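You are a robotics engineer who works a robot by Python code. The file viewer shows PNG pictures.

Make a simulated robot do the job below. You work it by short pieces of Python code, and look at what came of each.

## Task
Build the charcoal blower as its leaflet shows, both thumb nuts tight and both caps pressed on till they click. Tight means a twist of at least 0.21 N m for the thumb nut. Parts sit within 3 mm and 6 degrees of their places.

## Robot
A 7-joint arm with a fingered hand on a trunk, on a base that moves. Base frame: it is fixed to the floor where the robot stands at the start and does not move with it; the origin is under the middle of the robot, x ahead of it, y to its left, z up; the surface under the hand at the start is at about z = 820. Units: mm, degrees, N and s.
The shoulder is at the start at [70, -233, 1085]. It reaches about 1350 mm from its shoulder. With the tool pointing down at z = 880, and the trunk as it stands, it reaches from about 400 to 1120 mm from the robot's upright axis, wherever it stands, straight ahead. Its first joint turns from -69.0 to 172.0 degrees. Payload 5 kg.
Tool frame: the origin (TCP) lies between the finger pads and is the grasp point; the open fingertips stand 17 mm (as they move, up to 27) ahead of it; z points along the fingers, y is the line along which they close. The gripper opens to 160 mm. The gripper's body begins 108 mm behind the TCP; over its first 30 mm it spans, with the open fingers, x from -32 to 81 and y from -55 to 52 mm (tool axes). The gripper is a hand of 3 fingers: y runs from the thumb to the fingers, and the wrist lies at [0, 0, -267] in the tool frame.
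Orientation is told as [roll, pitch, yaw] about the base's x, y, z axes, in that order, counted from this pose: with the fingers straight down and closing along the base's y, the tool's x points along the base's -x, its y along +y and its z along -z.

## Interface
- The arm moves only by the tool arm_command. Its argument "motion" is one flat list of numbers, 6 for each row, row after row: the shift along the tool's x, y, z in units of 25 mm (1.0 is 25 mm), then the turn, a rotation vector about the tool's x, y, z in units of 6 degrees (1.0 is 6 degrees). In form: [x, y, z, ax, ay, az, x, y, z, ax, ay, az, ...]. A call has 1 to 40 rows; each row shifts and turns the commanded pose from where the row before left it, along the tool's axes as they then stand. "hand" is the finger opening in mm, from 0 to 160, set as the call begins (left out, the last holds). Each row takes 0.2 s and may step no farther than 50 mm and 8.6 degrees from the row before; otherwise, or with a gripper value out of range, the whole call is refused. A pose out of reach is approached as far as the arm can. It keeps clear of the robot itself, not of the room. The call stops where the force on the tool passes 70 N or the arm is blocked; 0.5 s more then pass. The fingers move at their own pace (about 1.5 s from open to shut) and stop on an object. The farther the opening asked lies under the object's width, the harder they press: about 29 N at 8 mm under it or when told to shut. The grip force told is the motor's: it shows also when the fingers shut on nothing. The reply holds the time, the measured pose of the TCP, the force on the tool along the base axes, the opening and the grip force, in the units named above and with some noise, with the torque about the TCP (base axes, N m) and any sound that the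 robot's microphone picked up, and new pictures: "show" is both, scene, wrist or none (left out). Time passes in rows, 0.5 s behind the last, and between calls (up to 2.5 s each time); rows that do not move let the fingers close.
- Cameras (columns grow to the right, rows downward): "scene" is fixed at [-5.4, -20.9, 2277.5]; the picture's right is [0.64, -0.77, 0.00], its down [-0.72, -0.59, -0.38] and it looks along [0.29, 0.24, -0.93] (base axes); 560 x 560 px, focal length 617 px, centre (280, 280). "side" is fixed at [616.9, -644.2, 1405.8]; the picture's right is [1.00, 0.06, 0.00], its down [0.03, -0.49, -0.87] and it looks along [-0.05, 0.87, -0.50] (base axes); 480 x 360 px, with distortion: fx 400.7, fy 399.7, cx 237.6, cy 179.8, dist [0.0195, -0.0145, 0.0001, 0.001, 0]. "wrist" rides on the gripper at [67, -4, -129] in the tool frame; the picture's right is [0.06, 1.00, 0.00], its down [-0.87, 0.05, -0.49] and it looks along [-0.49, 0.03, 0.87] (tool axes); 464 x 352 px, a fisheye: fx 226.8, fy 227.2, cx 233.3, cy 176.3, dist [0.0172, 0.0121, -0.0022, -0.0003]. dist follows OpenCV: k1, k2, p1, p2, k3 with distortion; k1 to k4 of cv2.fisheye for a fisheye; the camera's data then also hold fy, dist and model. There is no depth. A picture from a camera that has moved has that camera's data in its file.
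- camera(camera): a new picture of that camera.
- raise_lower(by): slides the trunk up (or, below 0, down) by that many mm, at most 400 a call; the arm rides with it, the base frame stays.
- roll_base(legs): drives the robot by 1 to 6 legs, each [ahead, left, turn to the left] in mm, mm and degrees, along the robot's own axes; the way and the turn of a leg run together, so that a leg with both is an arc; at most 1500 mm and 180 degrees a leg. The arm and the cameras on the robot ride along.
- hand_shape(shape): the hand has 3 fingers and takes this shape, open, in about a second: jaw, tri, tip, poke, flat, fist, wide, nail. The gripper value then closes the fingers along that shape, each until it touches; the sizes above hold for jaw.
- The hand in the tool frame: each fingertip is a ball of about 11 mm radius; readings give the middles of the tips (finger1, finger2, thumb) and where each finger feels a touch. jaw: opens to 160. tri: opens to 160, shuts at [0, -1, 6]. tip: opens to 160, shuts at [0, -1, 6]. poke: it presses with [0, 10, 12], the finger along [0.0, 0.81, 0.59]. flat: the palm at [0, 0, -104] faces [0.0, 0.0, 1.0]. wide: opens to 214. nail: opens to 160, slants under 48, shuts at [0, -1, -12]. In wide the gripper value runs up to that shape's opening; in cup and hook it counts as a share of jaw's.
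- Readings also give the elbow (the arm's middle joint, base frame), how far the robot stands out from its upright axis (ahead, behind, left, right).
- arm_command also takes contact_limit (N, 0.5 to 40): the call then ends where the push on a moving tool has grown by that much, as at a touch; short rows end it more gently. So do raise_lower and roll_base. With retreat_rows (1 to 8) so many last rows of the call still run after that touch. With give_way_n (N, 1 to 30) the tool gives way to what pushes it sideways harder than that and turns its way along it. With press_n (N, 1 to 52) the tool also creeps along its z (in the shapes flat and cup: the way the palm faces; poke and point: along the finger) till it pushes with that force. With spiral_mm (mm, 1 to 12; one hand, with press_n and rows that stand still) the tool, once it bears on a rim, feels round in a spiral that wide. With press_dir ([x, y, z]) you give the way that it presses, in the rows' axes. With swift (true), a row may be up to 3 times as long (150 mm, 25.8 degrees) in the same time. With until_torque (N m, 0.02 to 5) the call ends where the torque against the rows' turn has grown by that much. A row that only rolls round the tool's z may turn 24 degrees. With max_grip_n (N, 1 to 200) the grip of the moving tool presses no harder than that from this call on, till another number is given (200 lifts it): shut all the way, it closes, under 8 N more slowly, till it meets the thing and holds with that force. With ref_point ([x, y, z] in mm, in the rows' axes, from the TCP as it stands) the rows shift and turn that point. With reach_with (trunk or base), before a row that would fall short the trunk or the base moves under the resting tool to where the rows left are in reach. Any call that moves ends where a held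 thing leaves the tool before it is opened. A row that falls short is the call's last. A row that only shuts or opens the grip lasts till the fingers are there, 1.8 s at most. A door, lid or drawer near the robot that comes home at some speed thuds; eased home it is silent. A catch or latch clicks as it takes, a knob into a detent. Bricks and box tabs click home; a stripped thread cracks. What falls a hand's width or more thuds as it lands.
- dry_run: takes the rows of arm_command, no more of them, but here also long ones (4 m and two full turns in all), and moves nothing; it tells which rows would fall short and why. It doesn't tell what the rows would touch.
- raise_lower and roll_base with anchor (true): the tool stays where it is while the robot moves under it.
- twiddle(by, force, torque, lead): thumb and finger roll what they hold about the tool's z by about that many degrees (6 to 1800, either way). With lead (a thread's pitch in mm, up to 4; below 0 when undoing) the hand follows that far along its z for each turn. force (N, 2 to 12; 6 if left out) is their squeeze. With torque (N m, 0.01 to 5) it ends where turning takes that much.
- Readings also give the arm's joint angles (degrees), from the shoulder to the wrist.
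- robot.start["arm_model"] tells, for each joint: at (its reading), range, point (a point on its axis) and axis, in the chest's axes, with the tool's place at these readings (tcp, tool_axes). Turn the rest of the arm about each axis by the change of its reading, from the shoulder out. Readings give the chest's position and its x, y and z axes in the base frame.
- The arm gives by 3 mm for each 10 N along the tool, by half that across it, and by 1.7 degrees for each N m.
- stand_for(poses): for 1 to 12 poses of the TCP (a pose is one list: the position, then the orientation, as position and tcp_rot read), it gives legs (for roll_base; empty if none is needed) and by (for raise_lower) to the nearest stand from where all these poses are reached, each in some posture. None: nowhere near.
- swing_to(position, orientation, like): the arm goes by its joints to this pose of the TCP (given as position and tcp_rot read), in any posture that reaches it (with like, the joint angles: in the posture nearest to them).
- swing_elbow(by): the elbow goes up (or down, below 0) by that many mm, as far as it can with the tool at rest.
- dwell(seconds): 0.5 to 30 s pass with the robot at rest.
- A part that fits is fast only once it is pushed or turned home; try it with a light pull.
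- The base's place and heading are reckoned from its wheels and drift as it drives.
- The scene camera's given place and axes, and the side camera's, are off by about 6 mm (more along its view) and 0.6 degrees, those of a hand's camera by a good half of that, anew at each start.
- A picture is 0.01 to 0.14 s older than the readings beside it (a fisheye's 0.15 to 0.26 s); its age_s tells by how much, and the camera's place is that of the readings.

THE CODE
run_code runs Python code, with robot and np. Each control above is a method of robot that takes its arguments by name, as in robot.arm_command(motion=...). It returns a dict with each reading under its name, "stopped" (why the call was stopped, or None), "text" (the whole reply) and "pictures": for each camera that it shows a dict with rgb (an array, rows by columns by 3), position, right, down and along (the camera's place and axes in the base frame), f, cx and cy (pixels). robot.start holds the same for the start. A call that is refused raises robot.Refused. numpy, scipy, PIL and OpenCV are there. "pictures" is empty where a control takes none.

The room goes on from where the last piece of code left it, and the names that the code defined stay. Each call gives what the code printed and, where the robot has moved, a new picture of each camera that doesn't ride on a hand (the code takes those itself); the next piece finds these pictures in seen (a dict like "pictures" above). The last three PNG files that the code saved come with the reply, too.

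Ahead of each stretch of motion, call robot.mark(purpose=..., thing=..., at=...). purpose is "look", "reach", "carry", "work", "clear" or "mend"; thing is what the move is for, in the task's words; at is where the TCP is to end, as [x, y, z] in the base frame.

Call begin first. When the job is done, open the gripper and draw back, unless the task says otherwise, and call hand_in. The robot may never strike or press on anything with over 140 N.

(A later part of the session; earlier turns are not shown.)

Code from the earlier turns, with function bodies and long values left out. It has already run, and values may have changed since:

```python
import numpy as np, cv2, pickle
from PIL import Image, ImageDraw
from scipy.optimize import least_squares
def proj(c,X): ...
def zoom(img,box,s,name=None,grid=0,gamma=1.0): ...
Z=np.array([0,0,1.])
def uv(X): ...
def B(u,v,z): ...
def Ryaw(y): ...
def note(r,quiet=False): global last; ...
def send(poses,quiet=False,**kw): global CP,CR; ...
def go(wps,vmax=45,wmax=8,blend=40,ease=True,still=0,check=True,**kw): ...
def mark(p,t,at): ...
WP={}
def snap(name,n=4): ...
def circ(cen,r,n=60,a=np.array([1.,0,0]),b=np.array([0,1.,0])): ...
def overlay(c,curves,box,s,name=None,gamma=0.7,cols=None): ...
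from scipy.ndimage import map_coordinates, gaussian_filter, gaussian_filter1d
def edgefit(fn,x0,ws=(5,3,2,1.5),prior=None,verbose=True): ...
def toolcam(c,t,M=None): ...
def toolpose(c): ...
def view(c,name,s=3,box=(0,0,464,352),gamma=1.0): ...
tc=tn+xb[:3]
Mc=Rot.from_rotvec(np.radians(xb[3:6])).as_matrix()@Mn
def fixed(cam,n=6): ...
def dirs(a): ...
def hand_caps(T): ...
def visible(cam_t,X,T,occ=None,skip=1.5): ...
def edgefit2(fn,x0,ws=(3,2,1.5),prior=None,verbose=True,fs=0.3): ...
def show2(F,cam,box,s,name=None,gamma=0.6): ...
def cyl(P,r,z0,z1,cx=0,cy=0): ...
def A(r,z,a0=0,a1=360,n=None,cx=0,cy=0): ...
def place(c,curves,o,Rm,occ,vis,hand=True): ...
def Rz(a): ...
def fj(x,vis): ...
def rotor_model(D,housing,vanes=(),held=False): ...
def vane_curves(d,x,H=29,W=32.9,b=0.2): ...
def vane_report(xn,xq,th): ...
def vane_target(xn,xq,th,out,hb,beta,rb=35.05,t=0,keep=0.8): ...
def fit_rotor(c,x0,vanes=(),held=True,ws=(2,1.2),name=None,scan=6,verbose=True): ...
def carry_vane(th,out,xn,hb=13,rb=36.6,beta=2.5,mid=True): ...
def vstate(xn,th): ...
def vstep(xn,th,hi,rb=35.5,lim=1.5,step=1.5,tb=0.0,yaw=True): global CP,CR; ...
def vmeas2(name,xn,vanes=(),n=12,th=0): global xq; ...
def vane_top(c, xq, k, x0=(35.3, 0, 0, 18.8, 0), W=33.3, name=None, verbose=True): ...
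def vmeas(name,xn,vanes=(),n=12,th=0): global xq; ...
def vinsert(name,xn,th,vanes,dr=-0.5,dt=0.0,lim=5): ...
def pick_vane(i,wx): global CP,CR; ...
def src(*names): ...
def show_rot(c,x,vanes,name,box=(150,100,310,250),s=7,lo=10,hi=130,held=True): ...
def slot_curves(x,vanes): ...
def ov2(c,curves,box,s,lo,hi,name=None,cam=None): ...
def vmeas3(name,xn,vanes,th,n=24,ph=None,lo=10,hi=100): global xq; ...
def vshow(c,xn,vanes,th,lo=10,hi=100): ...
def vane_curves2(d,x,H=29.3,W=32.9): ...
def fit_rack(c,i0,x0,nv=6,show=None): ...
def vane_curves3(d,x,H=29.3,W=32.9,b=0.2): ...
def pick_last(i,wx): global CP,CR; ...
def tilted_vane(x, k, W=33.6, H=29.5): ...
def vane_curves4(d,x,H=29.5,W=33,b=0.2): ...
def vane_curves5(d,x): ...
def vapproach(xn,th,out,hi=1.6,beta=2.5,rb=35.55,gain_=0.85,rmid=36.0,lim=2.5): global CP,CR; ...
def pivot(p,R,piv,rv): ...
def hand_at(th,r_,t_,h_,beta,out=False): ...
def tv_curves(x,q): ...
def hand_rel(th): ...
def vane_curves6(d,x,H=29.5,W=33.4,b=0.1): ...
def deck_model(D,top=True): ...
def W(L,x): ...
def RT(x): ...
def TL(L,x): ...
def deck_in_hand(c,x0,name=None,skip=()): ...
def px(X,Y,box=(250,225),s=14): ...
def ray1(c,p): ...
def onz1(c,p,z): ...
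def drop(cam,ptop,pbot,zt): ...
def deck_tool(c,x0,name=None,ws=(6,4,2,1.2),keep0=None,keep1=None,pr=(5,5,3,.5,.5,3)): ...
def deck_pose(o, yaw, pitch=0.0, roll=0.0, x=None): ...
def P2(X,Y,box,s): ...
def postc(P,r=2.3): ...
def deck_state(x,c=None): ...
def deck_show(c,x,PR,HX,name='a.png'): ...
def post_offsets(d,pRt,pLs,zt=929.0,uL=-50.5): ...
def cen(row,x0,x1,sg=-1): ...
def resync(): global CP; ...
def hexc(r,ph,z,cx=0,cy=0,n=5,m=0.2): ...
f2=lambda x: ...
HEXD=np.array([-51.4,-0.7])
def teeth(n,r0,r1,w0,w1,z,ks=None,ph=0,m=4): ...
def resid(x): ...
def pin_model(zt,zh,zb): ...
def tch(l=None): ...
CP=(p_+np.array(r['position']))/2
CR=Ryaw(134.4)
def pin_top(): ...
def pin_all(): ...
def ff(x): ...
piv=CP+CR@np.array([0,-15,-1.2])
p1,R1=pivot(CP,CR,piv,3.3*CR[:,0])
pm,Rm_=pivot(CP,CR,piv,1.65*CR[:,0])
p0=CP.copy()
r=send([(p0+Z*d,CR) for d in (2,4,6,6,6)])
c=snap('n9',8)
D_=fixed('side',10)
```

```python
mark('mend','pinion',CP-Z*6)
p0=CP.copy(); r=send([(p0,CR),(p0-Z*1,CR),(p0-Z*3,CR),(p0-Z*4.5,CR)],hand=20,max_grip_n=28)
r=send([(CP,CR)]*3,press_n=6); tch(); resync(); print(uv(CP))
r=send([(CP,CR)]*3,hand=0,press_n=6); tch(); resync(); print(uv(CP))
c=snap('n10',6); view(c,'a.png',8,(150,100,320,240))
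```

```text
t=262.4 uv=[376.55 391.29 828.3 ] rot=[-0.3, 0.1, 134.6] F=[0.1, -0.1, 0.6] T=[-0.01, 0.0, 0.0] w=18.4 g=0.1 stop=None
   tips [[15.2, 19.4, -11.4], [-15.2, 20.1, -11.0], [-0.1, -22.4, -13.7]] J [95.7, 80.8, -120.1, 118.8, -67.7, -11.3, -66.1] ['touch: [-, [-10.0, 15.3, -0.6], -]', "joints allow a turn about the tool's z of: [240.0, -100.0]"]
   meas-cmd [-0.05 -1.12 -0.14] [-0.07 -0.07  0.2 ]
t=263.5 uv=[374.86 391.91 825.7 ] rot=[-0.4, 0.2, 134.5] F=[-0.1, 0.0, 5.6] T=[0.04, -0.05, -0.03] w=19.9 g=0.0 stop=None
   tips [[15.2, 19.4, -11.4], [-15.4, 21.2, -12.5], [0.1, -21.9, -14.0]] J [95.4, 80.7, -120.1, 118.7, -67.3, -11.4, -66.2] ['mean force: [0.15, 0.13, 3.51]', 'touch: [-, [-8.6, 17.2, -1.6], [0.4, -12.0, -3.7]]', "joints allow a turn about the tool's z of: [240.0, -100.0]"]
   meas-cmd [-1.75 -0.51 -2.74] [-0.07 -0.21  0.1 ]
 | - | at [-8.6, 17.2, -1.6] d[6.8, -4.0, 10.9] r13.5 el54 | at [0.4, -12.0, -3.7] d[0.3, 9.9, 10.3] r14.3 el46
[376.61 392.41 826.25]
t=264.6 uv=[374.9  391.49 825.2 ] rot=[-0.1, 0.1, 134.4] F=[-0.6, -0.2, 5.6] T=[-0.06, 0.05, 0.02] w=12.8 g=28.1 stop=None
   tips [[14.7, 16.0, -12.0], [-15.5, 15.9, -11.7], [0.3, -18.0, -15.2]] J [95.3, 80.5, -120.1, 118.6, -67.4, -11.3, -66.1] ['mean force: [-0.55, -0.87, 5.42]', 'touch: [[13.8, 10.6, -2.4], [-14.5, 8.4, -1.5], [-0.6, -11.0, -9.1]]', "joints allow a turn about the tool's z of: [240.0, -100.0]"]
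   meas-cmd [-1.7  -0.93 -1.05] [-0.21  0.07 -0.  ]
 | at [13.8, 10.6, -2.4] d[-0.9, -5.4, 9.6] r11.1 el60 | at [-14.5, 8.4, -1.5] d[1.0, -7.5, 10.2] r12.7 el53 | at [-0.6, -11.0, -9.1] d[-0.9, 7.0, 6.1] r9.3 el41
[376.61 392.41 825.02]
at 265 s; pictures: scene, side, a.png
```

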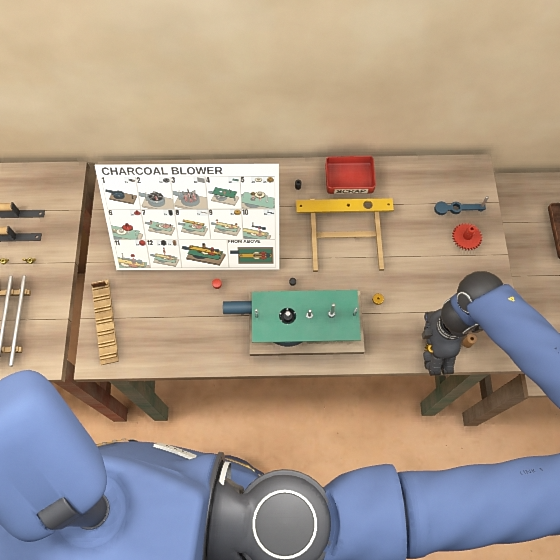

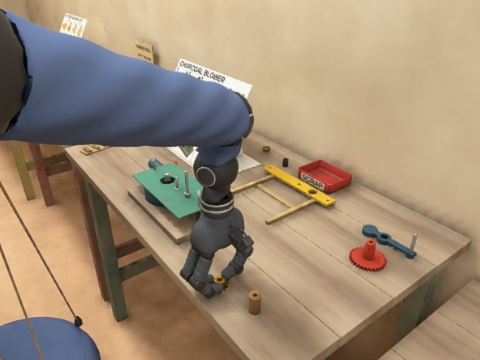

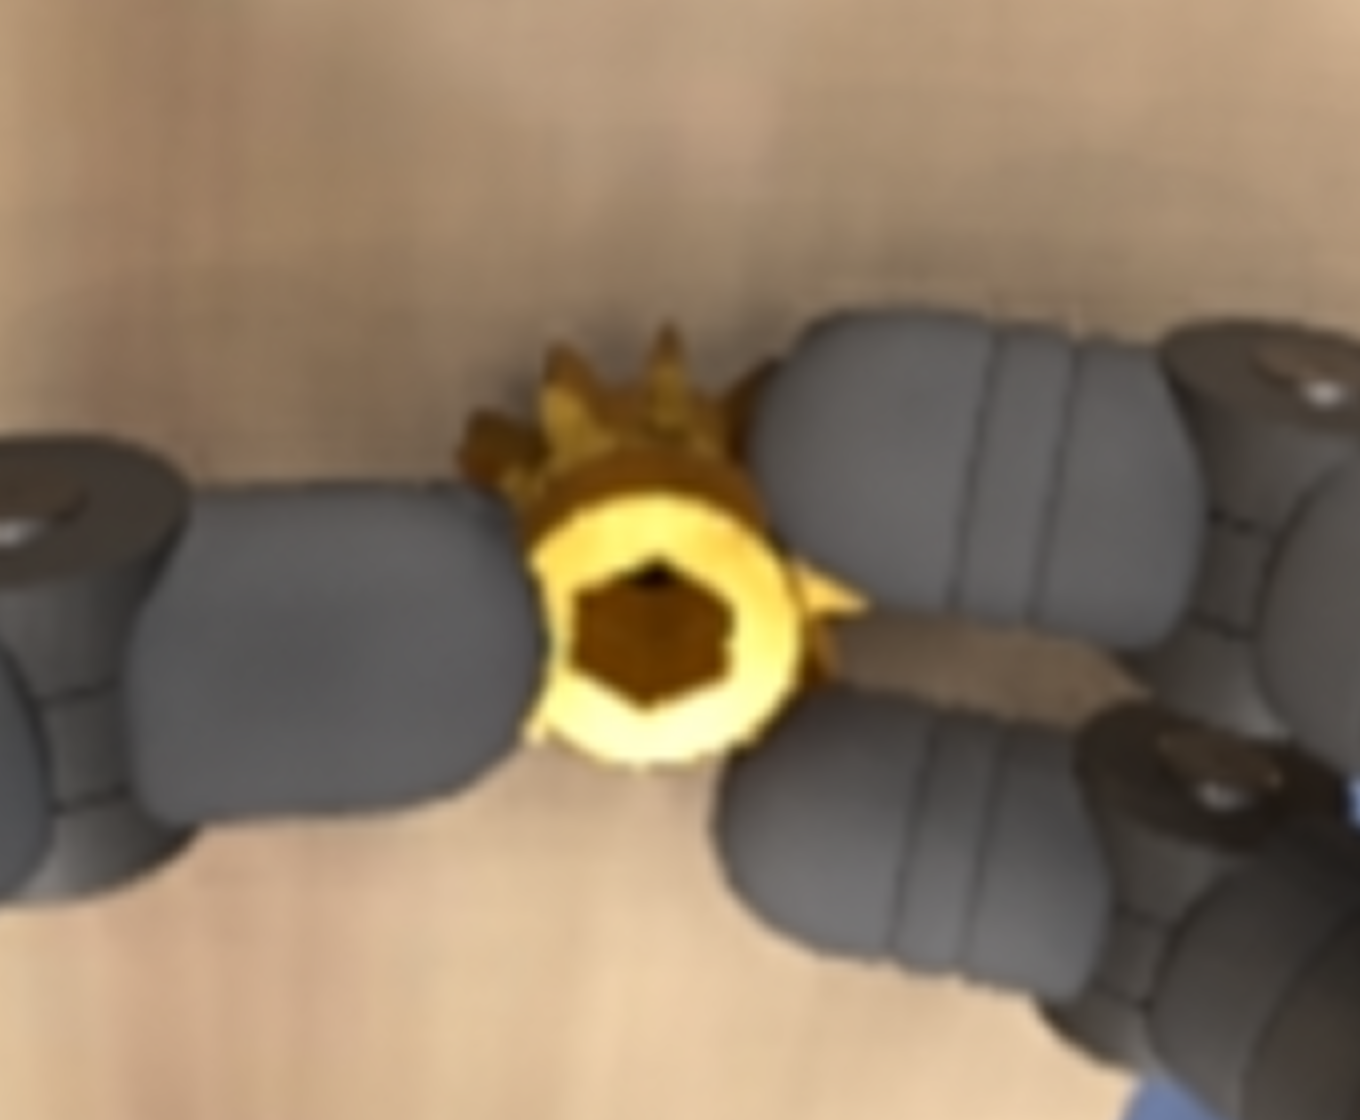

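```python
mark('carry','pinion',B(24,457,890))
p0=CP.copy(); r=send([(p0+Z*d,CR) for d in (2,4.5,8,8,8)]); tch()
c=snap('n11',8); view(c,'a.png',8,(150,100,320,240))
D_=fixed('side',10); Image.fromarray(zoom(D_['rgb'],(185,245,255,305),16,gamma=0.55)).save('b.png')
```

```text
t=265.7 uv=[376.73 392.45 830.6 ] rot=[-0.2, 0.1, 134.4] F=[-0.4, 0.1, -0.8] T=[0.05, -0.01, 0.0] w=9.0 g=27.7 stop=None
   tips [[15.2, 13.0, -13.2], [-14.6, 11.8, -11.6], [-0.7, -16.5, -16.0]] J [95.7, 80.9, -119.6, 119.0, -68.2, -11.2, -65.9] ['mean force: [-0.36, -0.12, -0.07]', 'touch: [[8.9, 4.1, -4.0], [-8.6, 6.1, -3.6], [-3.4, -7.7, -7.4]]', "joints allow a turn about the tool's z of: [240.0, -100.0]"]
   meas-cmd [ 0.12  0.03 -2.42] [-0.14  0.   -0.  ]
 | at [8.9, 4.1, -4.0] d[-6.3, -8.9, 9.2] r14.3 el40 | at [-8.6, 6.1, -3.6] d[6.0, -5.7, 8.0] r11.5 el44 | at [-3.4, -7.7, -7.4] d[-2.7, 8.8, 8.6] r12.6 el43
at 266 s; pictures: scene, side, a.png, b.png
```

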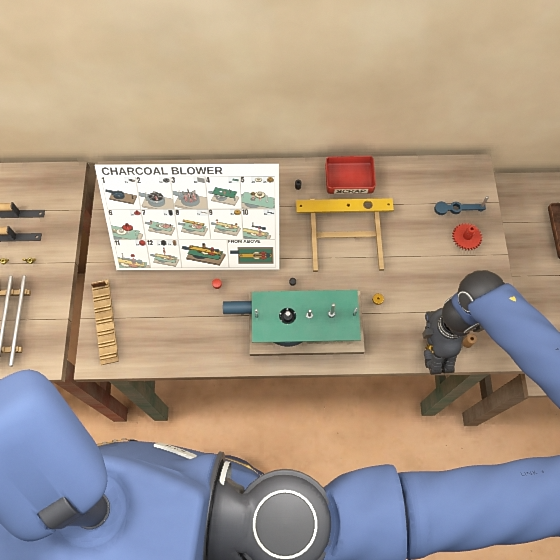

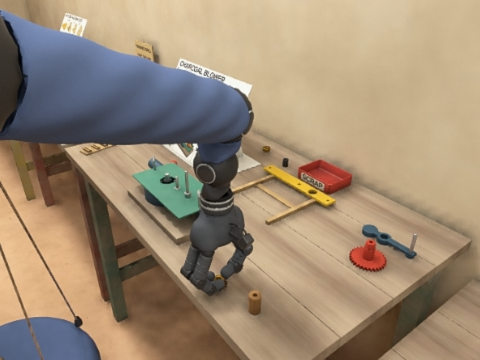

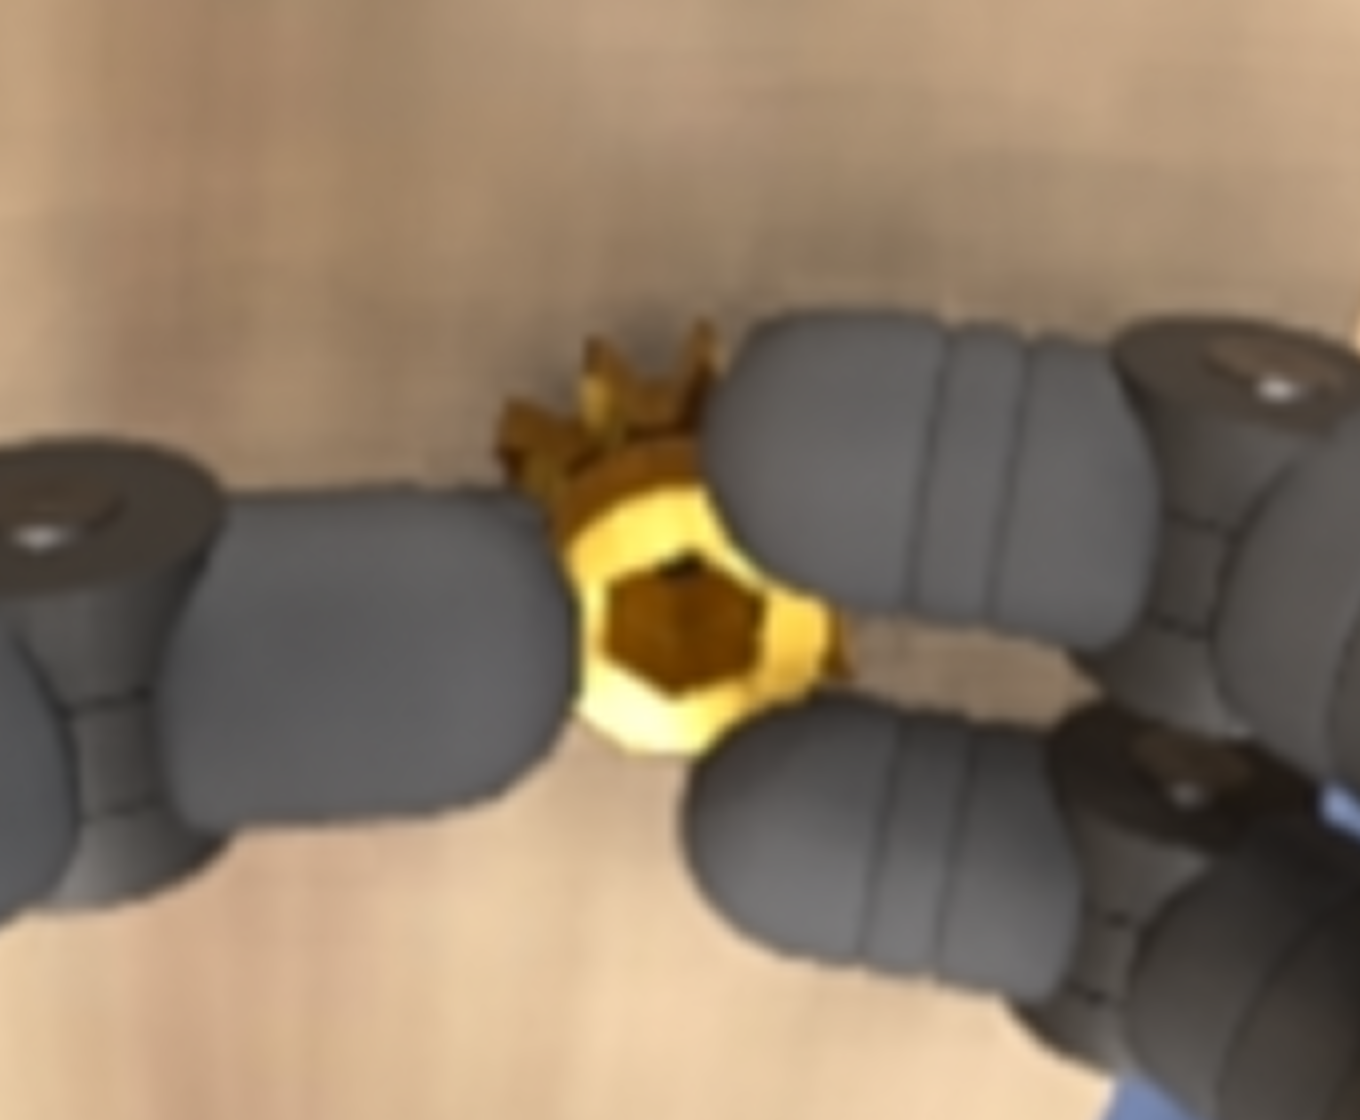

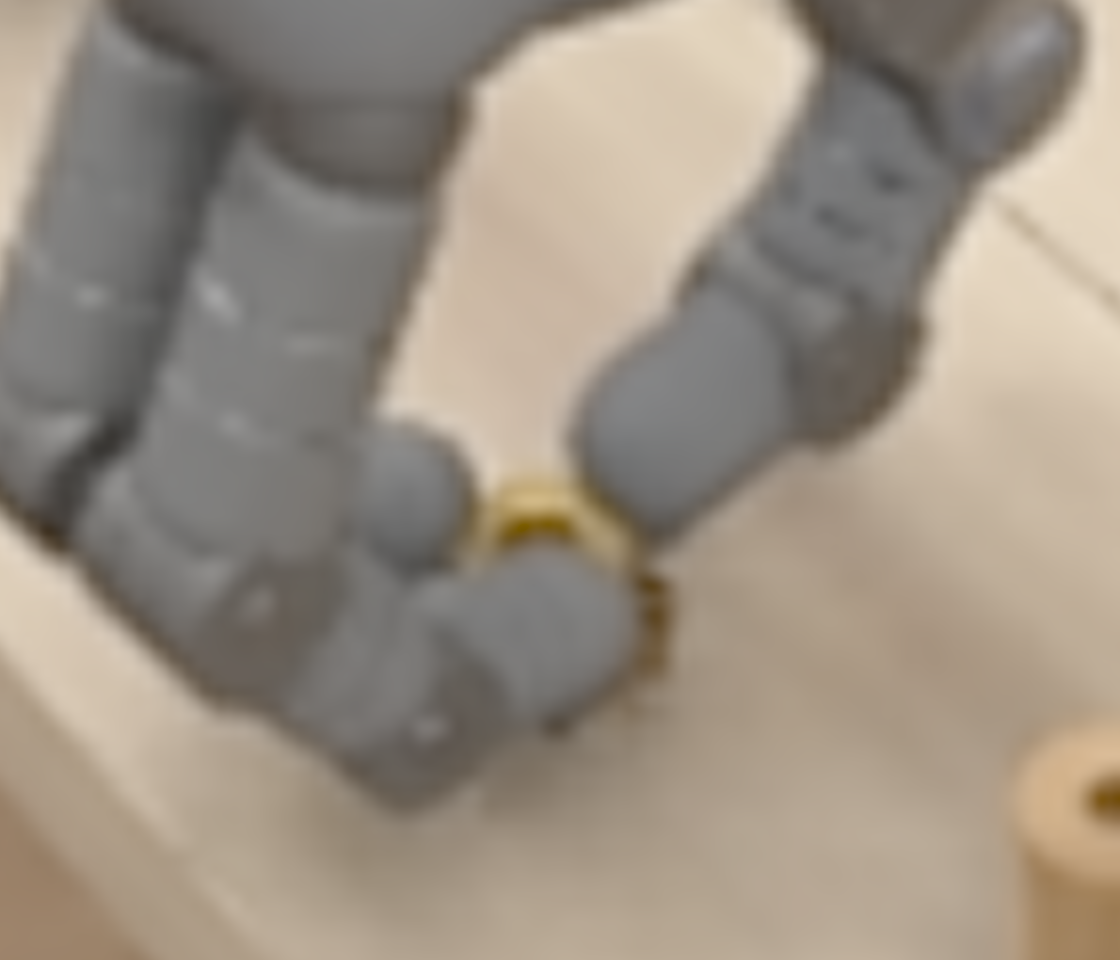

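```python
def pin_fit(c,x0,name=None,pr=(3,3,1.0,4,4,10),arcs=((20,75),(150,200),(250,290))):
    t=toolcam(c,tc,Mc)
    return t
# calibrate hub radius/hex radius on n3 (pinion flat on the bench)
for nm in ('n2','n3','n7'):
    w_=WP[nm]; t=toolcam(w_,tc,Mc); p_,R_=toolpose(w_)
    zt=p_[2]-837.5
    def ff(x): return [(t,l) for l in TL([circ([0,0,0],x[6],40)]+hexc(x[7],0,0),np.r_[x[:6]])]
    x=edgefit(ff,[0,1,zt,0,0,-15 if nm!='n7' else -5,11,6.3],ws=(4,2,1.2),prior=[3,3,.1,.1 if nm!='n7' else 3,.1,10,2,2]); print(nm,uv(p_),uv(np.array(w_['tp'])))
t=toolcam(c,tc,Mc)
Image.fromarray(np.hstack([zoom(c['rgb'],(205,130,265,205),13,gamma=0.6),zoom(WP['n9']['rgb'],(205,130,265,205),13,gamma=0.6)])).save('a.png')
```

```text
fit [ -0.01   1.1    8.84   0.01  -0.01 -14.29  10.44   5.83] sd [0.07 0.05 0.1  0.1  0.1  1.94 0.06 0.05] n 77 med|r| 0.14
n2 [375.62 395.08 846.34] [374.99 392.06 847.7 ]
fit [ -0.64   0.25 -17.15   0.01  -0.01 -13.62  10.57   5.95] sd [0.08 0.04 0.1  0.1  0.1  1.93 0.05 0.05] n 78 med|r| 0.18
n3 [376.16 394.51 820.35] [376.35 391.98 818.9 ]
fit [-1.32  3.1  -9.69  1.15  0.   -5.23 10.61  5.91] sd [0.07 0.04 0.1  0.91 0.1  1.85 0.04 0.05] n 77 med|r| 0.17
n7 [376.19 393.72 827.81] [376.35 393.4  828.  ]
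at 266 s; pictures: a.png
```

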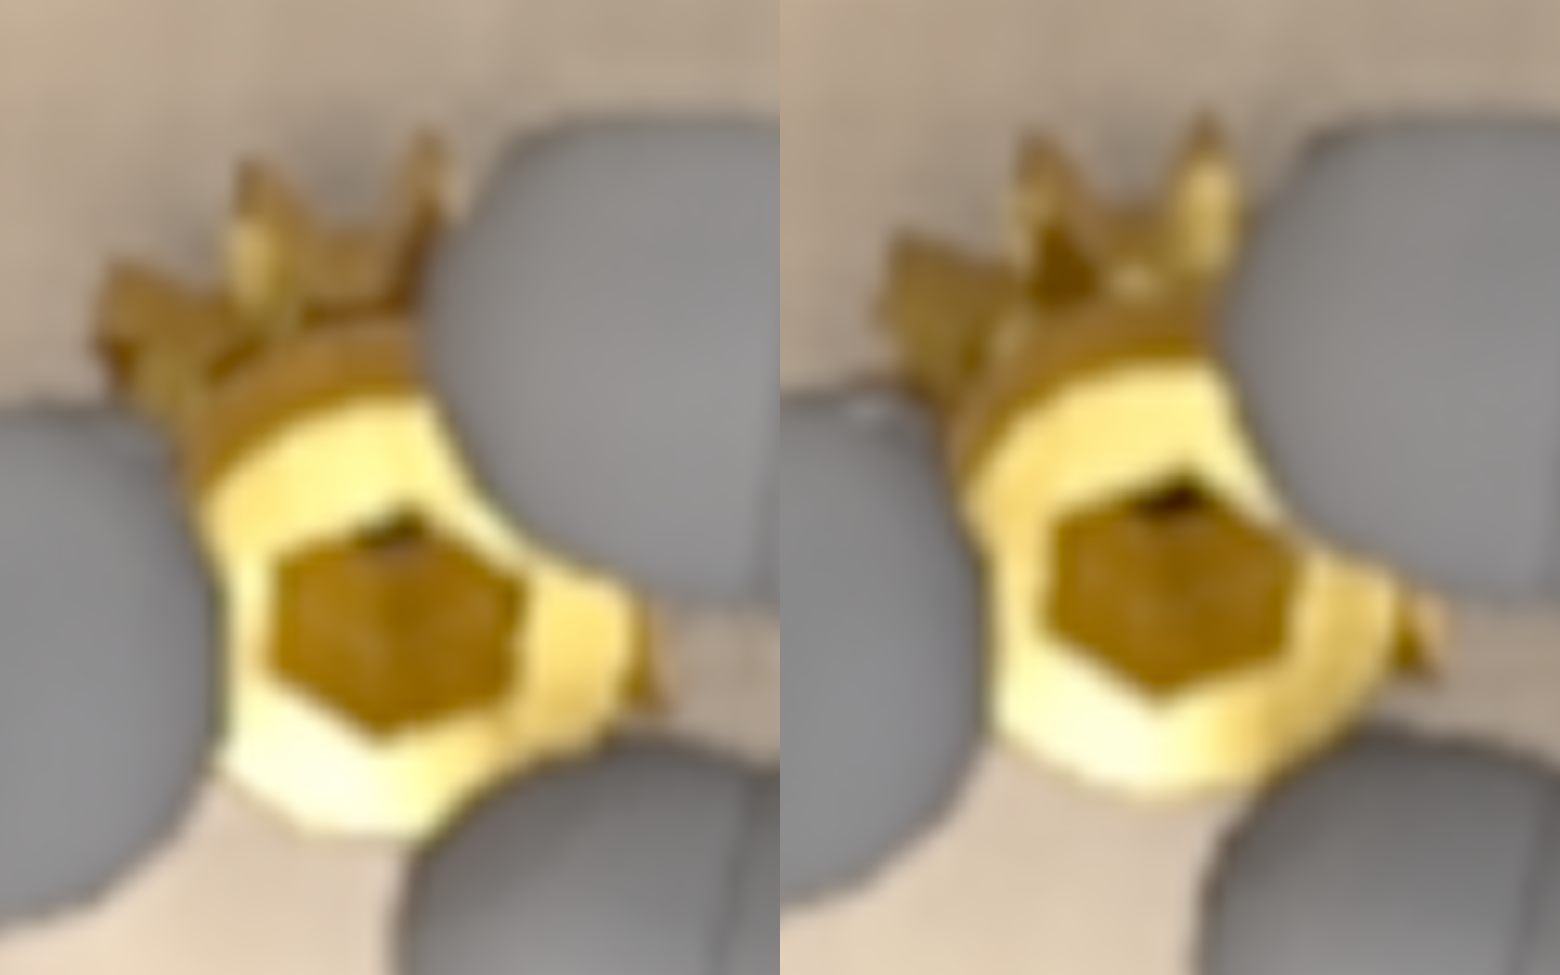

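```python
p0=CP.copy(); r=send([(p0+Z*d,CR) for d in (3,8,14,18,18,18)]); tch()
c=snap('n12',8)
Image.fromarray(np.hstack([zoom(c['rgb'],(205,130,265,205),13,gamma=0.6),zoom(WP['n11']['rgb'],(205,130,265,205),13,gamma=0.6)])).save('a.png')
D_=fixed('side',10); Image.fromarray(zoom(D_['rgb'],(185,240,255,300),16,gamma=0.55)).save('b.png')
```

```text
t=267.0 uv=[376.96 391.47 850.6 ] rot=[-0.2, 0.1, 134.4] F=[0.3, -0.5, 0.2] T=[-0.02, 0.03, -0.02] w=6.4 g=27.8 stop=None
   tips [[15.4, 11.3, -11.5], [-14.1, 13.2, -11.8], [0.0, -15.7, -15.4]] J [96.8, 81.7, -118.2, 119.9, -70.6, -10.2, -65.4] ['mean force: [0.05, 0.4, -0.27]', 'touch: [[8.6, 5.5, -3.2], [-9.4, 6.6, -2.5], [-3.6, -8.1, -6.8]]', "joints allow a turn about the tool's z of: [230.0, -100.0]"]
   meas-cmd [ 0.36 -0.94 -0.42] [-0.14  0.   -0.  ]
 | at [8.6, 5.5, -3.2] d[-6.8, -5.8, 8.3] r12.2 el43 | at [-9.4, 6.6, -2.5] d[4.7, -6.6, 9.3] r12.3 el49 | at [-3.6, -8.1, -6.8] d[-3.6, 7.6, 8.6] r12.0 el46
at 267 s; pictures: scene, side, a.png, b.png
```

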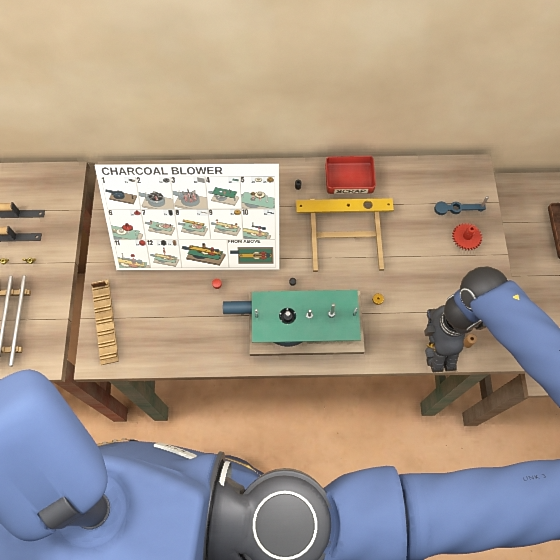

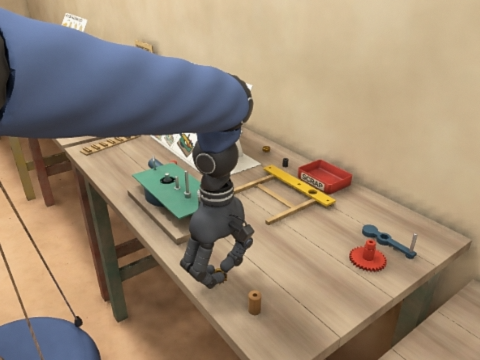

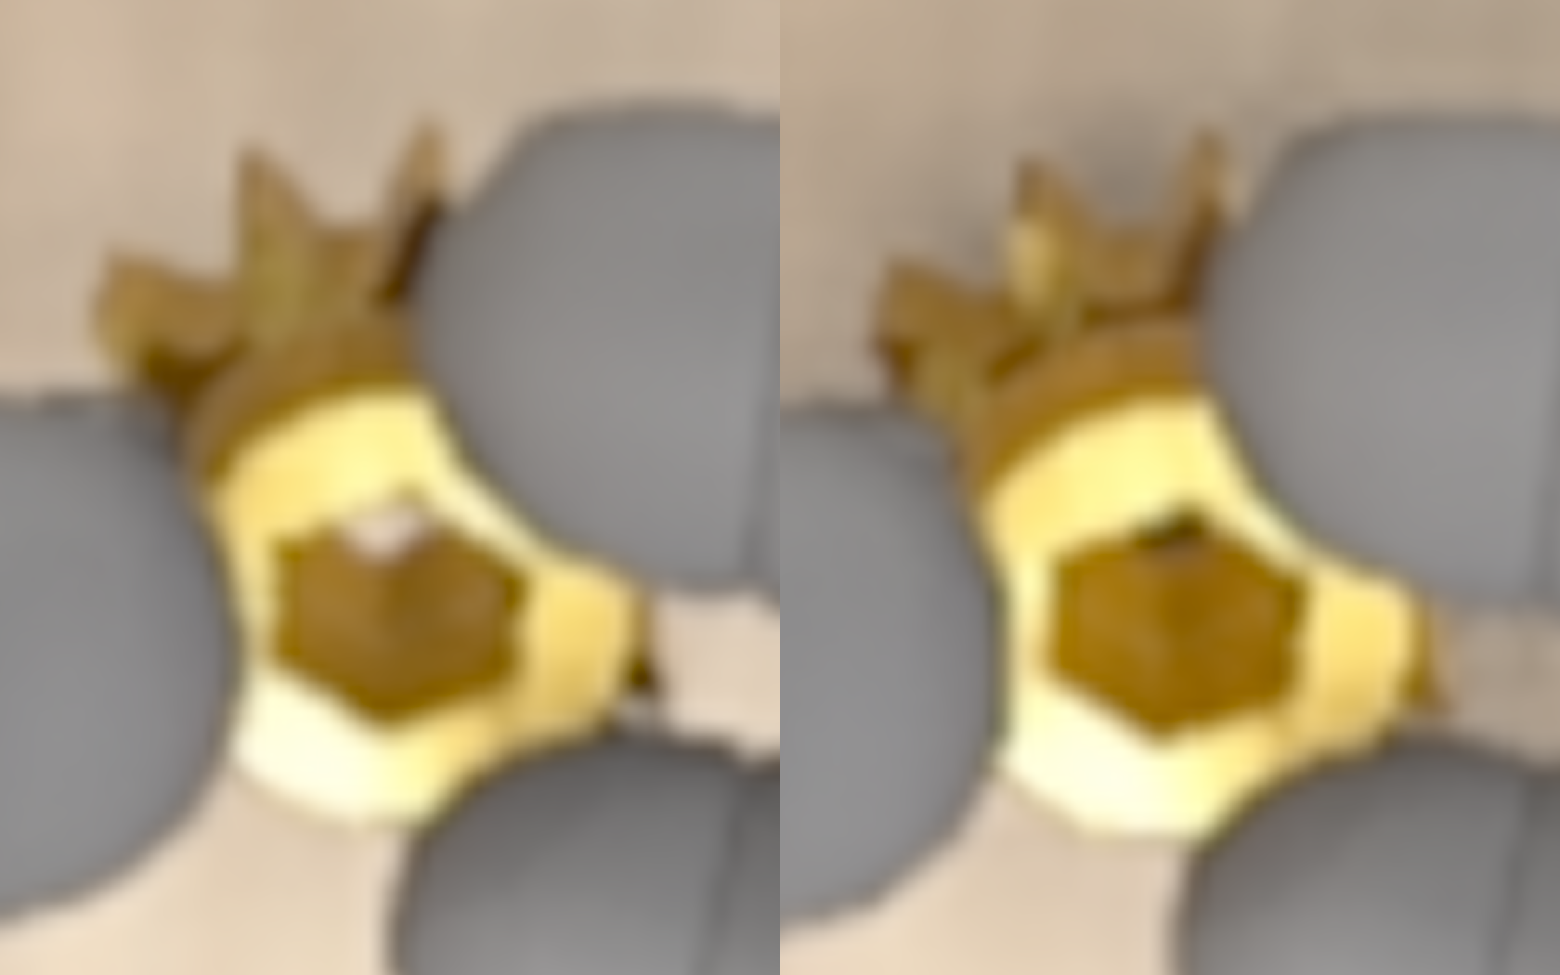

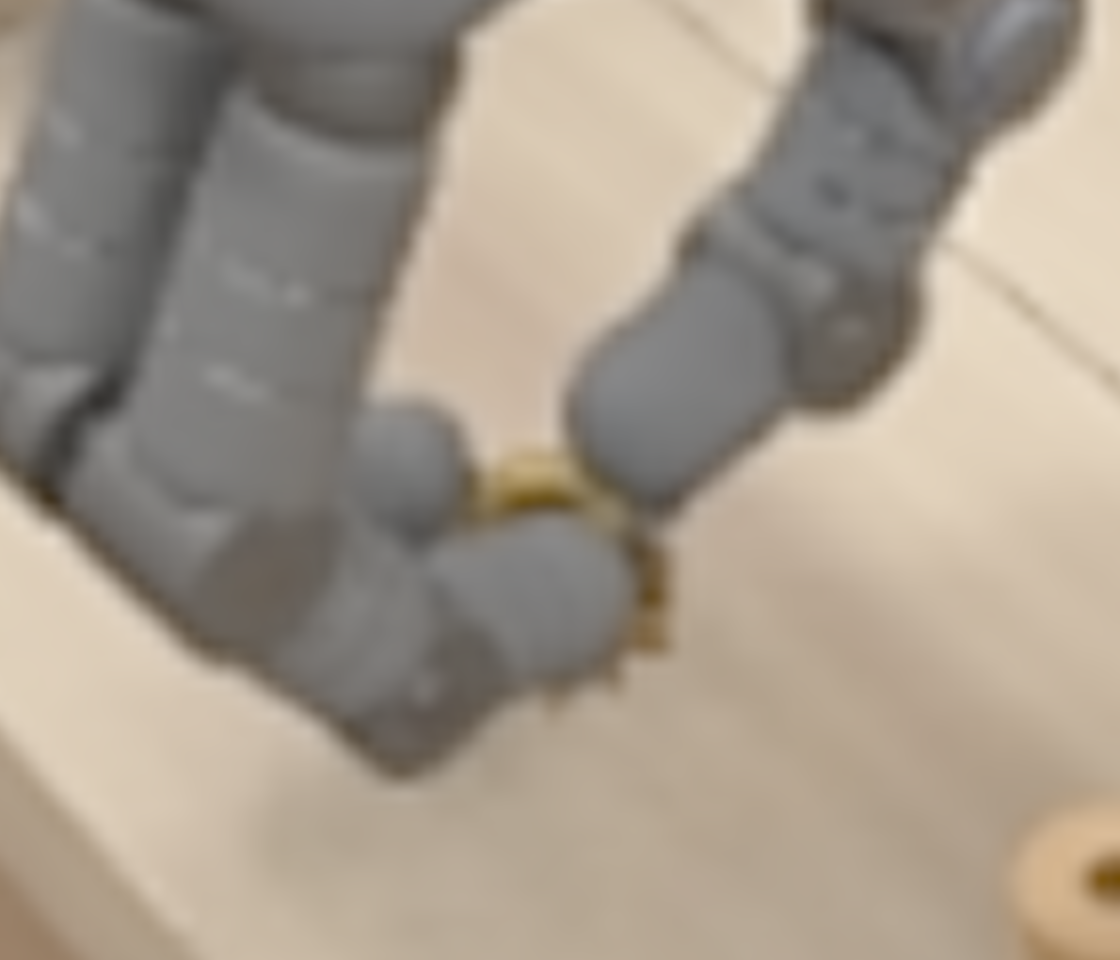

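```python
r=note(robot.dwell(seconds=2)); tch()
c=snap('n13',8)
def shiftof(a,b,box):
    x0,y0,x1,y1=box; A_=np.asarray(a['rgb'],np.float32).mean(2); B_=np.asarray(b['rgb'],np.float32).mean(2)
    ys,xs=np.mgrid[y0:y1,x0:x1]
    def f(d):
        v=map_coordinates(B_,[ys+d[1],xs+d[0]],order=3); w=A_[y0:y1,x0:x1]
        return ((v-v.mean())/v.std()-(w-w.mean())/w.std()).ravel()
    return least_squares(f,[0,0],diff_step=None,x_scale=1,method='lm').x
for a_,b_ in (('n11','n12'),('n12','n13')):
    print(a_,b_,'hex',shiftof(WP[a_],WP[b_],(225,174,248,190)),'teeth',shiftof(WP[a_],WP[b_],(210,137,236,156)),'f1',shiftof(WP[a_],WP[b_],(255,134,300,180)),'th',shiftof(WP[a_],WP[b_],(160,150,205,210)))
Image.fromarray(np.hstack([zoom(c['rgb'],(205,130,265,205),13,gamma=0.6),zoom(WP['n12']['rgb'],(205,130,265,205),13,gamma=0.6)])).save('a.png')
```

```text
t=269.0 uv=[377.04 391.41 850.5 ] rot=[-0.2, 0.1, 134.4] F=[0.0, -0.8, -0.2] T=[0.01, 0.0, 0.0] w=6.4 g=28.2 stop=None
   tips [[15.4, 11.3, -11.5], [-14.1, 13.2, -11.8], [0.0, -15.7, -15.4]] J [96.8, 81.7, -118.2, 119.9, -70.6, -10.3, -65.4] ['mean force: [-0.2, -0.09, -0.47]', 'touch: [[9.2, 4.8, -3.1], [-8.3, 6.3, -3.4], [-3.3, -8.2, -6.1]]']
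 | at [9.2, 4.8, -3.1] d[-6.2, -6.5, 8.4] r12.3 el43 | at [-8.3, 6.3, -3.4] d[5.8, -6.9, 8.4] r12.3 el43 | at [-3.3, -8.2, -6.1] d[-3.3, 7.5, 9.3] r12.4 el49
n11 n12 hex [ 0.07 -0.94] teeth [-0.29  0.14] f1 [-0.73 -0.6 ] th [ 1.05 -0.05]
n12 n13 hex [-0.08 -0.01] teeth [-0.13 -0.08] f1 [-0.08 -0.01] th [-0.02 -0.01]
at 269 s; pictures: scene, side, a.png
```

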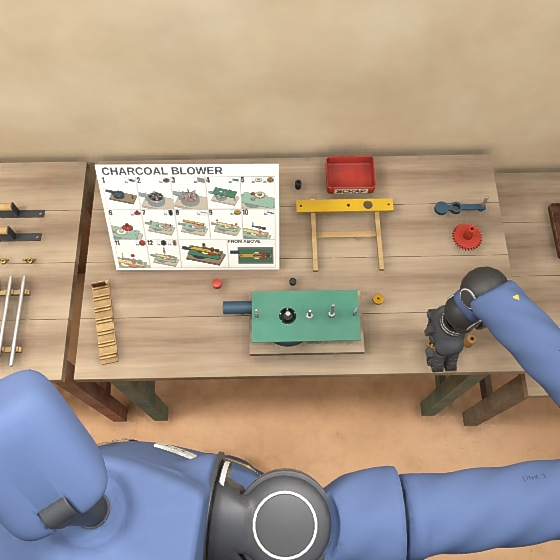

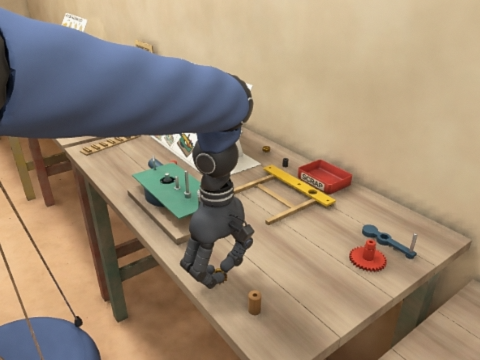

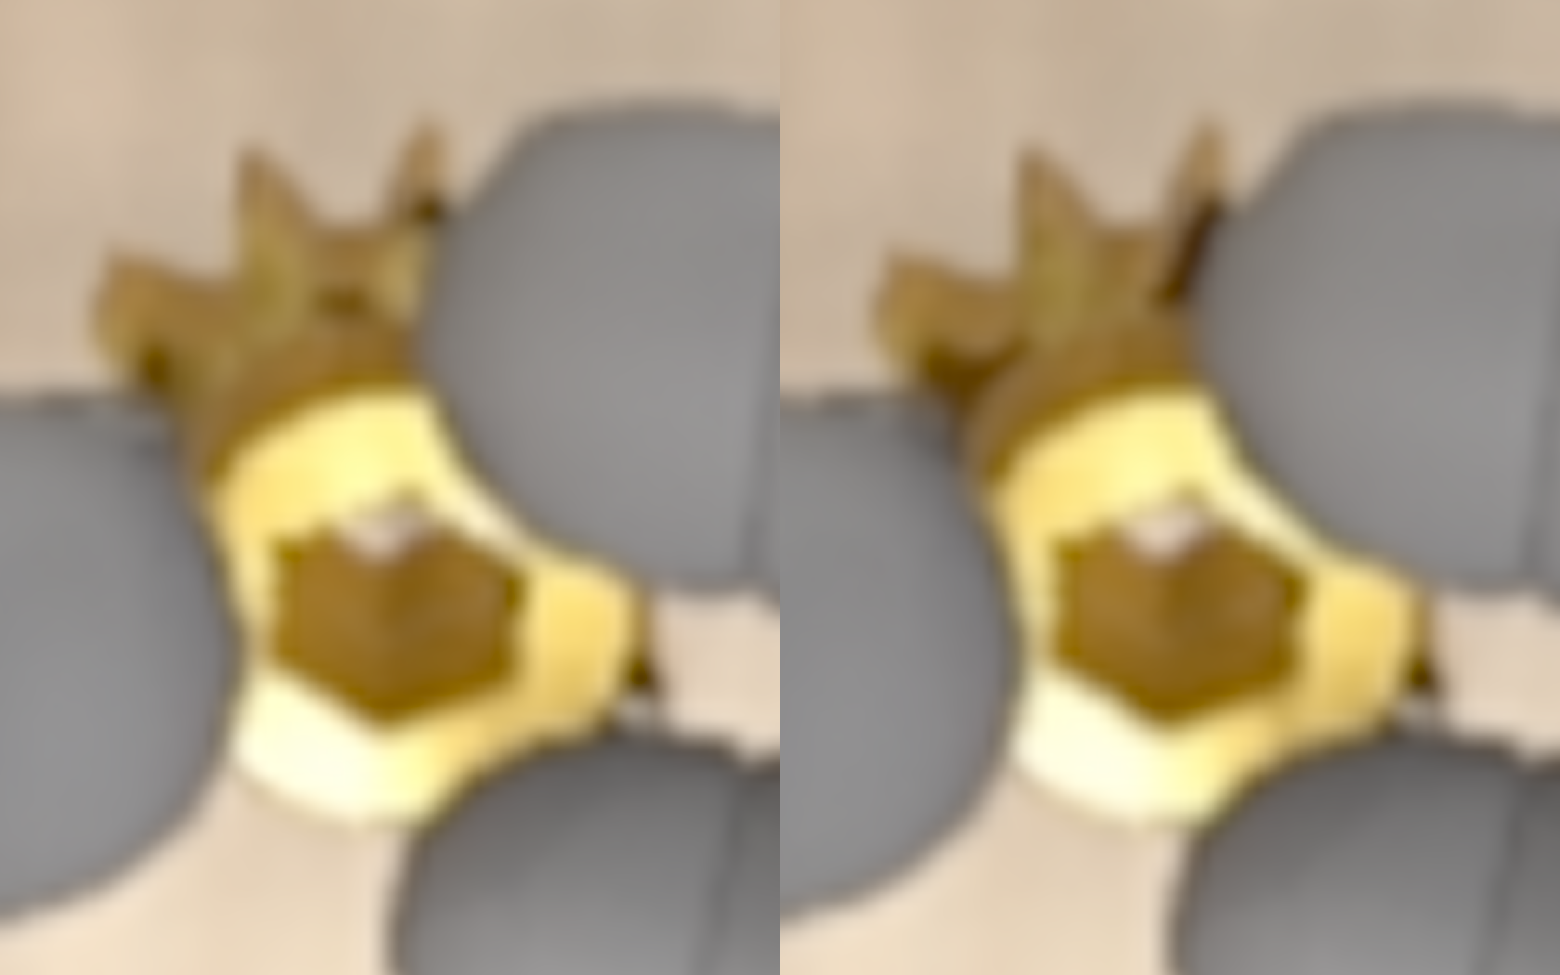

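```python
c=snap('n13',16); t=toolcam(c,tc,Mc)
Image.fromarray(zoom(c['rgb'],(205,130,265,205),16,gamma=0.6)).save('b.png')
bx=(205,130,265,205)
# hand-picked points (13x zoom)
hexv={0:(408,490),1:(272,548),2:(268,662),3:(385,730),4:(520,690),5:(528,572)}
tb={0:(432,120),1:(248,147),2:(110,252),-3:(662,700)}
tt={2:(92,318)}
def Pp(x,L): return proj(t,np.array(L)@RT(x).T+x[:3])
def resid(x):
    o=[]
    for k,p_ in hexv.items(): a=np.radians(60*k); o+=list(Pp(x,[[6.1*np.cos(a),6.1*np.sin(a),0]])[0]-P2(*p_,bx,13))
    for k,p_ in tb.items():
        if k<0: continue
        a=np.radians(30*k); o+=list(Pp(x,[[17.2*np.cos(a),17.2*np.sin(a),-HH]])[0]-P2(*p_,bx,13))
    o+=list(0.7*(Pp(x,[[-6.1,0,-HH]])[0]-P2(385,565,bx,13)))
    o+=[(x[0]+0.4)*0.5,x[4]*0.1]
    return o
for HH in (15,16,17):
    s=least_squares(resid,[0,2,-7,0,0,3]); print(HH,s.x,np.abs(s.fun).mean(), 'bottom',np.array([0,0,-HH])@RT(s.x).T+s.x[:3])
# the same measure on n3 for the height
w_=WP['n3']; t3=toolcam(w_,tc,Mc); b3=(150,100,320,240)
hv={0:(625,606),1:(550,665),2:(570,742),3:(662,765),4:(728,712),5:(715,632)}; tb3={0:(597,357),1:(495,408),-1:(716,366),-2:(812,428)}
tt3={2:(408,555),3:(407,660),-3:(882,582)}
def r3(x):
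    Pq=lambda L: proj(t3,np.array(L)@RT(np.r_[x[:3],0,0,x[3]]).T+x[:3]); o=[]
    for k,p_ in hv.items(): a=np.radians(60*k); o+=list(Pq([[x[6]*np.cos(a),x[6]*np.sin(a),0]])[0]-P2(*p_,b3,8))
    for k,p_ in tb3.items(): a=np.radians(30*k); o+=list(Pq([[x[5]*np.cos(a),x[5]*np.sin(a),-x[4]]])[0]-P2(*p_,b3,8))
    for k,p_ in tt3.items(): a=np.radians(30*k); o+=list(Pq([[x[5]*np.cos(a),x[5]*np.sin(a),-x[7]]])[0]-P2(*p_,b3,8))
    return o+[(x[2]+17.3)*3]
s3=least_squares(r3,[0,0,-17,-15,16,17.3,6.1,8]); print(s3.x,np.abs(s3.fun).mean())
HH=16; s=least_squares(resid,[0,2,-7,0,0,3]); xp=s.x
overlay(t,TL(pin_all()+hexc(6.1,0,-16,m=0),xp),(195,130,275,205),14,'a.png',0.6)
```

```text
15 [ 0.5   3.25 -9.8  -1.73  2.6   1.64] 0.3185764414945272 bottom [1.17 3.71 5.18]
16 [ 0.23  3.27 -9.36 -1.4   1.05  1.7 ] 0.3044151885813145 bottom [0.52 3.67 6.63]
17 [ 0.05  3.29 -9.05 -1.16 -0.4   1.76] 0.29624232207635837 bottom [-0.07  3.63  7.94]
[ -0.78   0.37 -17.3  -14.67  18.06  17.11   6.4    8.85] 0.2727713379963543
at 269 s; pictures: b.png, a.png
```

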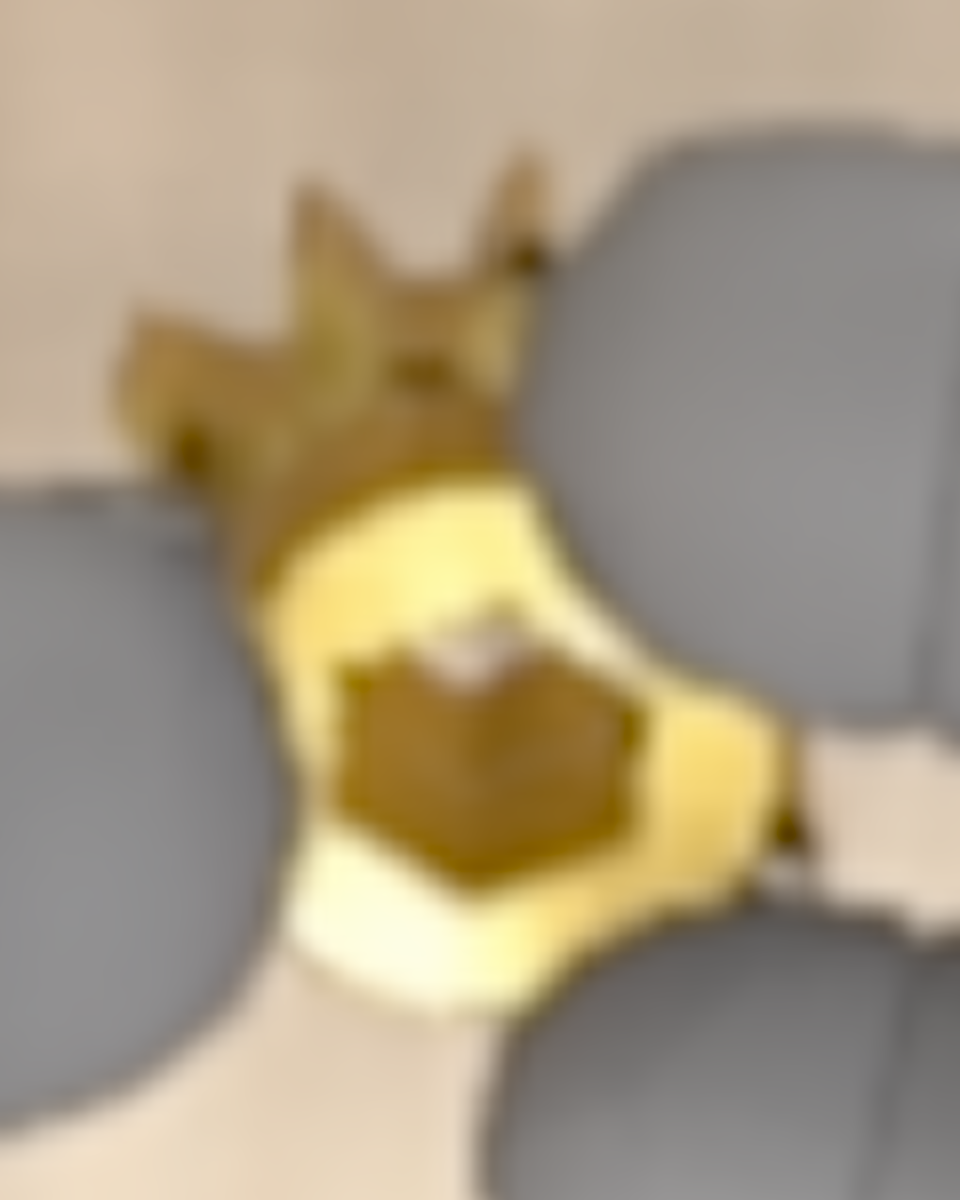

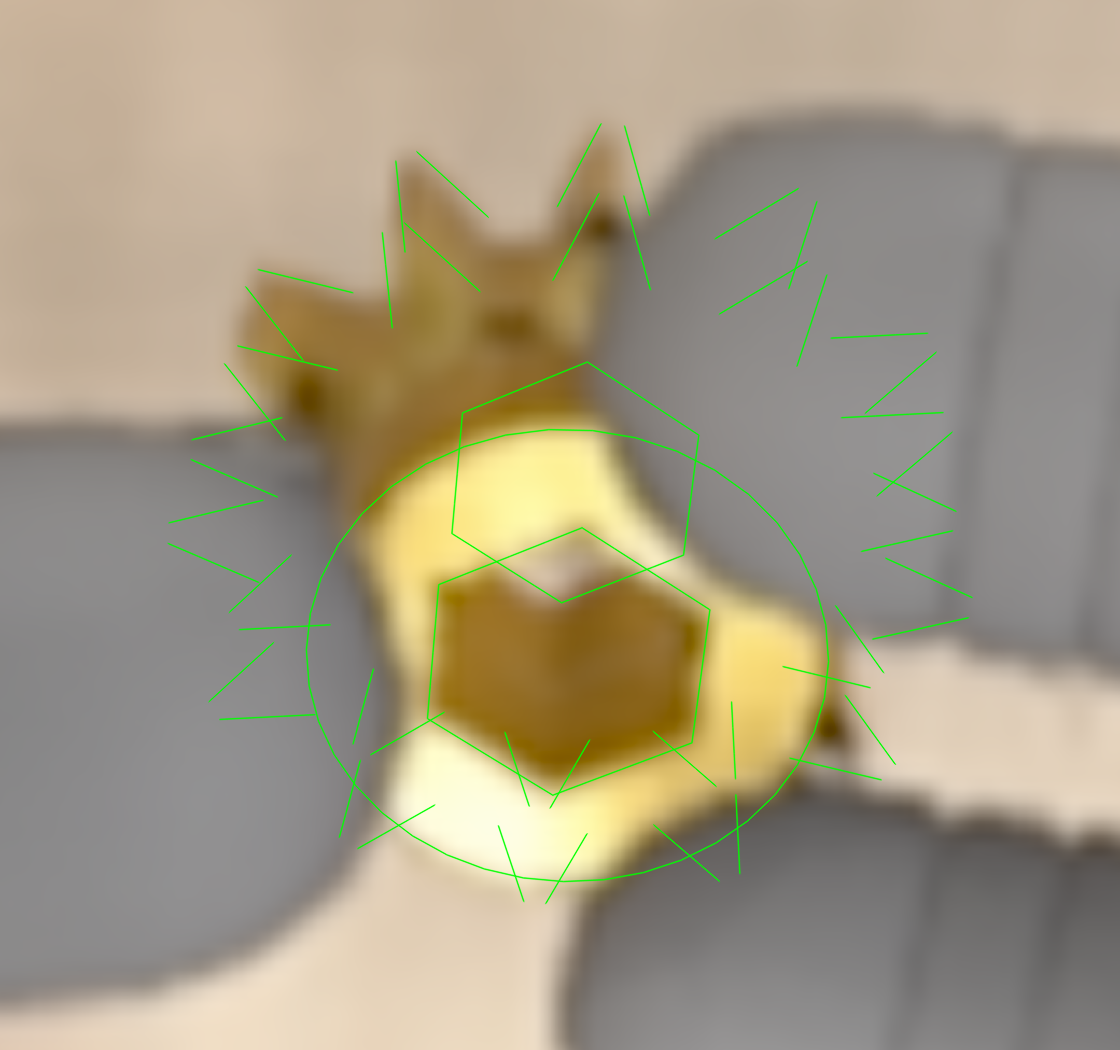

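```python
def deckpt(x,y,z=0,o=(74.67,458.11,882.0),yaw=1.2): 
    e,n=dirs(yaw); return B(*o)+e*x+n*y+Z*z
HEX=deckpt(*HEXD,19.8); print(uv(HEX))
R=Ryaw(134.4); bot=np.array([-0.4,3.6,9.3])
tg=HEX+Z*14-R@bot; print(uv(tg))
mark('carry','pinion',HEX-Z*17.5-R@bot)
r=go([(B(365,400,905),R),(B(215,440,978),R),(B(70,457,978),R),(tg+Z*28,R),(tg,R)],vmax=26,blend=45,still=3); tch()
c=snap('n14',10)
print('hex',shiftof(WP['n13'],c,(225,174,248,190)))
xe=deck_tool(c,np.r_[CR.T@(deckpt(0,0)-CP),0,0,3.8],'a.png',pr=(5,5,3,.6,.6,3)); 
view(c,'b.png',10,(180,100,300,215),0.7)
```

```text
[ 23.3  456.33 901.8 ]
[ 23.38 459.95 925.1 ]
t=273.7 uv=[ 22.57 458.67 924.  ] rot=[0.1, 0.0, 134.5] F=[0.3, -0.6, -0.5] T=[0.03, -0.03, -0.03] w=6.4 g=28.1 stop=None
   tips [[15.4, 11.3, -11.5], [-14.1, 13.2, -11.8], [0.0, -15.7, -15.4]] J [102.0, 42.0, -117.3, 132.8, -70.1, -6.3, -14.1] ['mean force: [0.22, 0.19, -0.47]', 'touch: [[8.5, 5.1, -3.5], [-9.4, 6.7, -3.0], [-2.3, -8.1, -6.8]]', "joints allow a turn about the tool's z of: [180.0, -150.0]"]
   meas-cmd [-0.81 -1.29 -1.1 ] [-0.07  0.07  0.1 ]
 | at [8.5, 5.1, -3.5] d[-6.9, -6.2, 8.0] r12.2 el41 | at [-9.4, 6.7, -3.0] d[4.7, -6.5, 8.8] r11.9 el48 | at [-2.3, -8.1, -6.8] d[-2.3, 7.6, 8.6] r11.7 el47
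hex [-0.62  0.01]
fit [52.53  5.19 41.54 -0.04 -0.01  3.83] sd [0.1  0.09 0.14 0.2  0.08 0.06] n 85 med|r| 0.12
deck origin [ 76.17 459.34 883.56] yaw 1.13
at 274 s; pictures: scene, side, a.png, b.png
```

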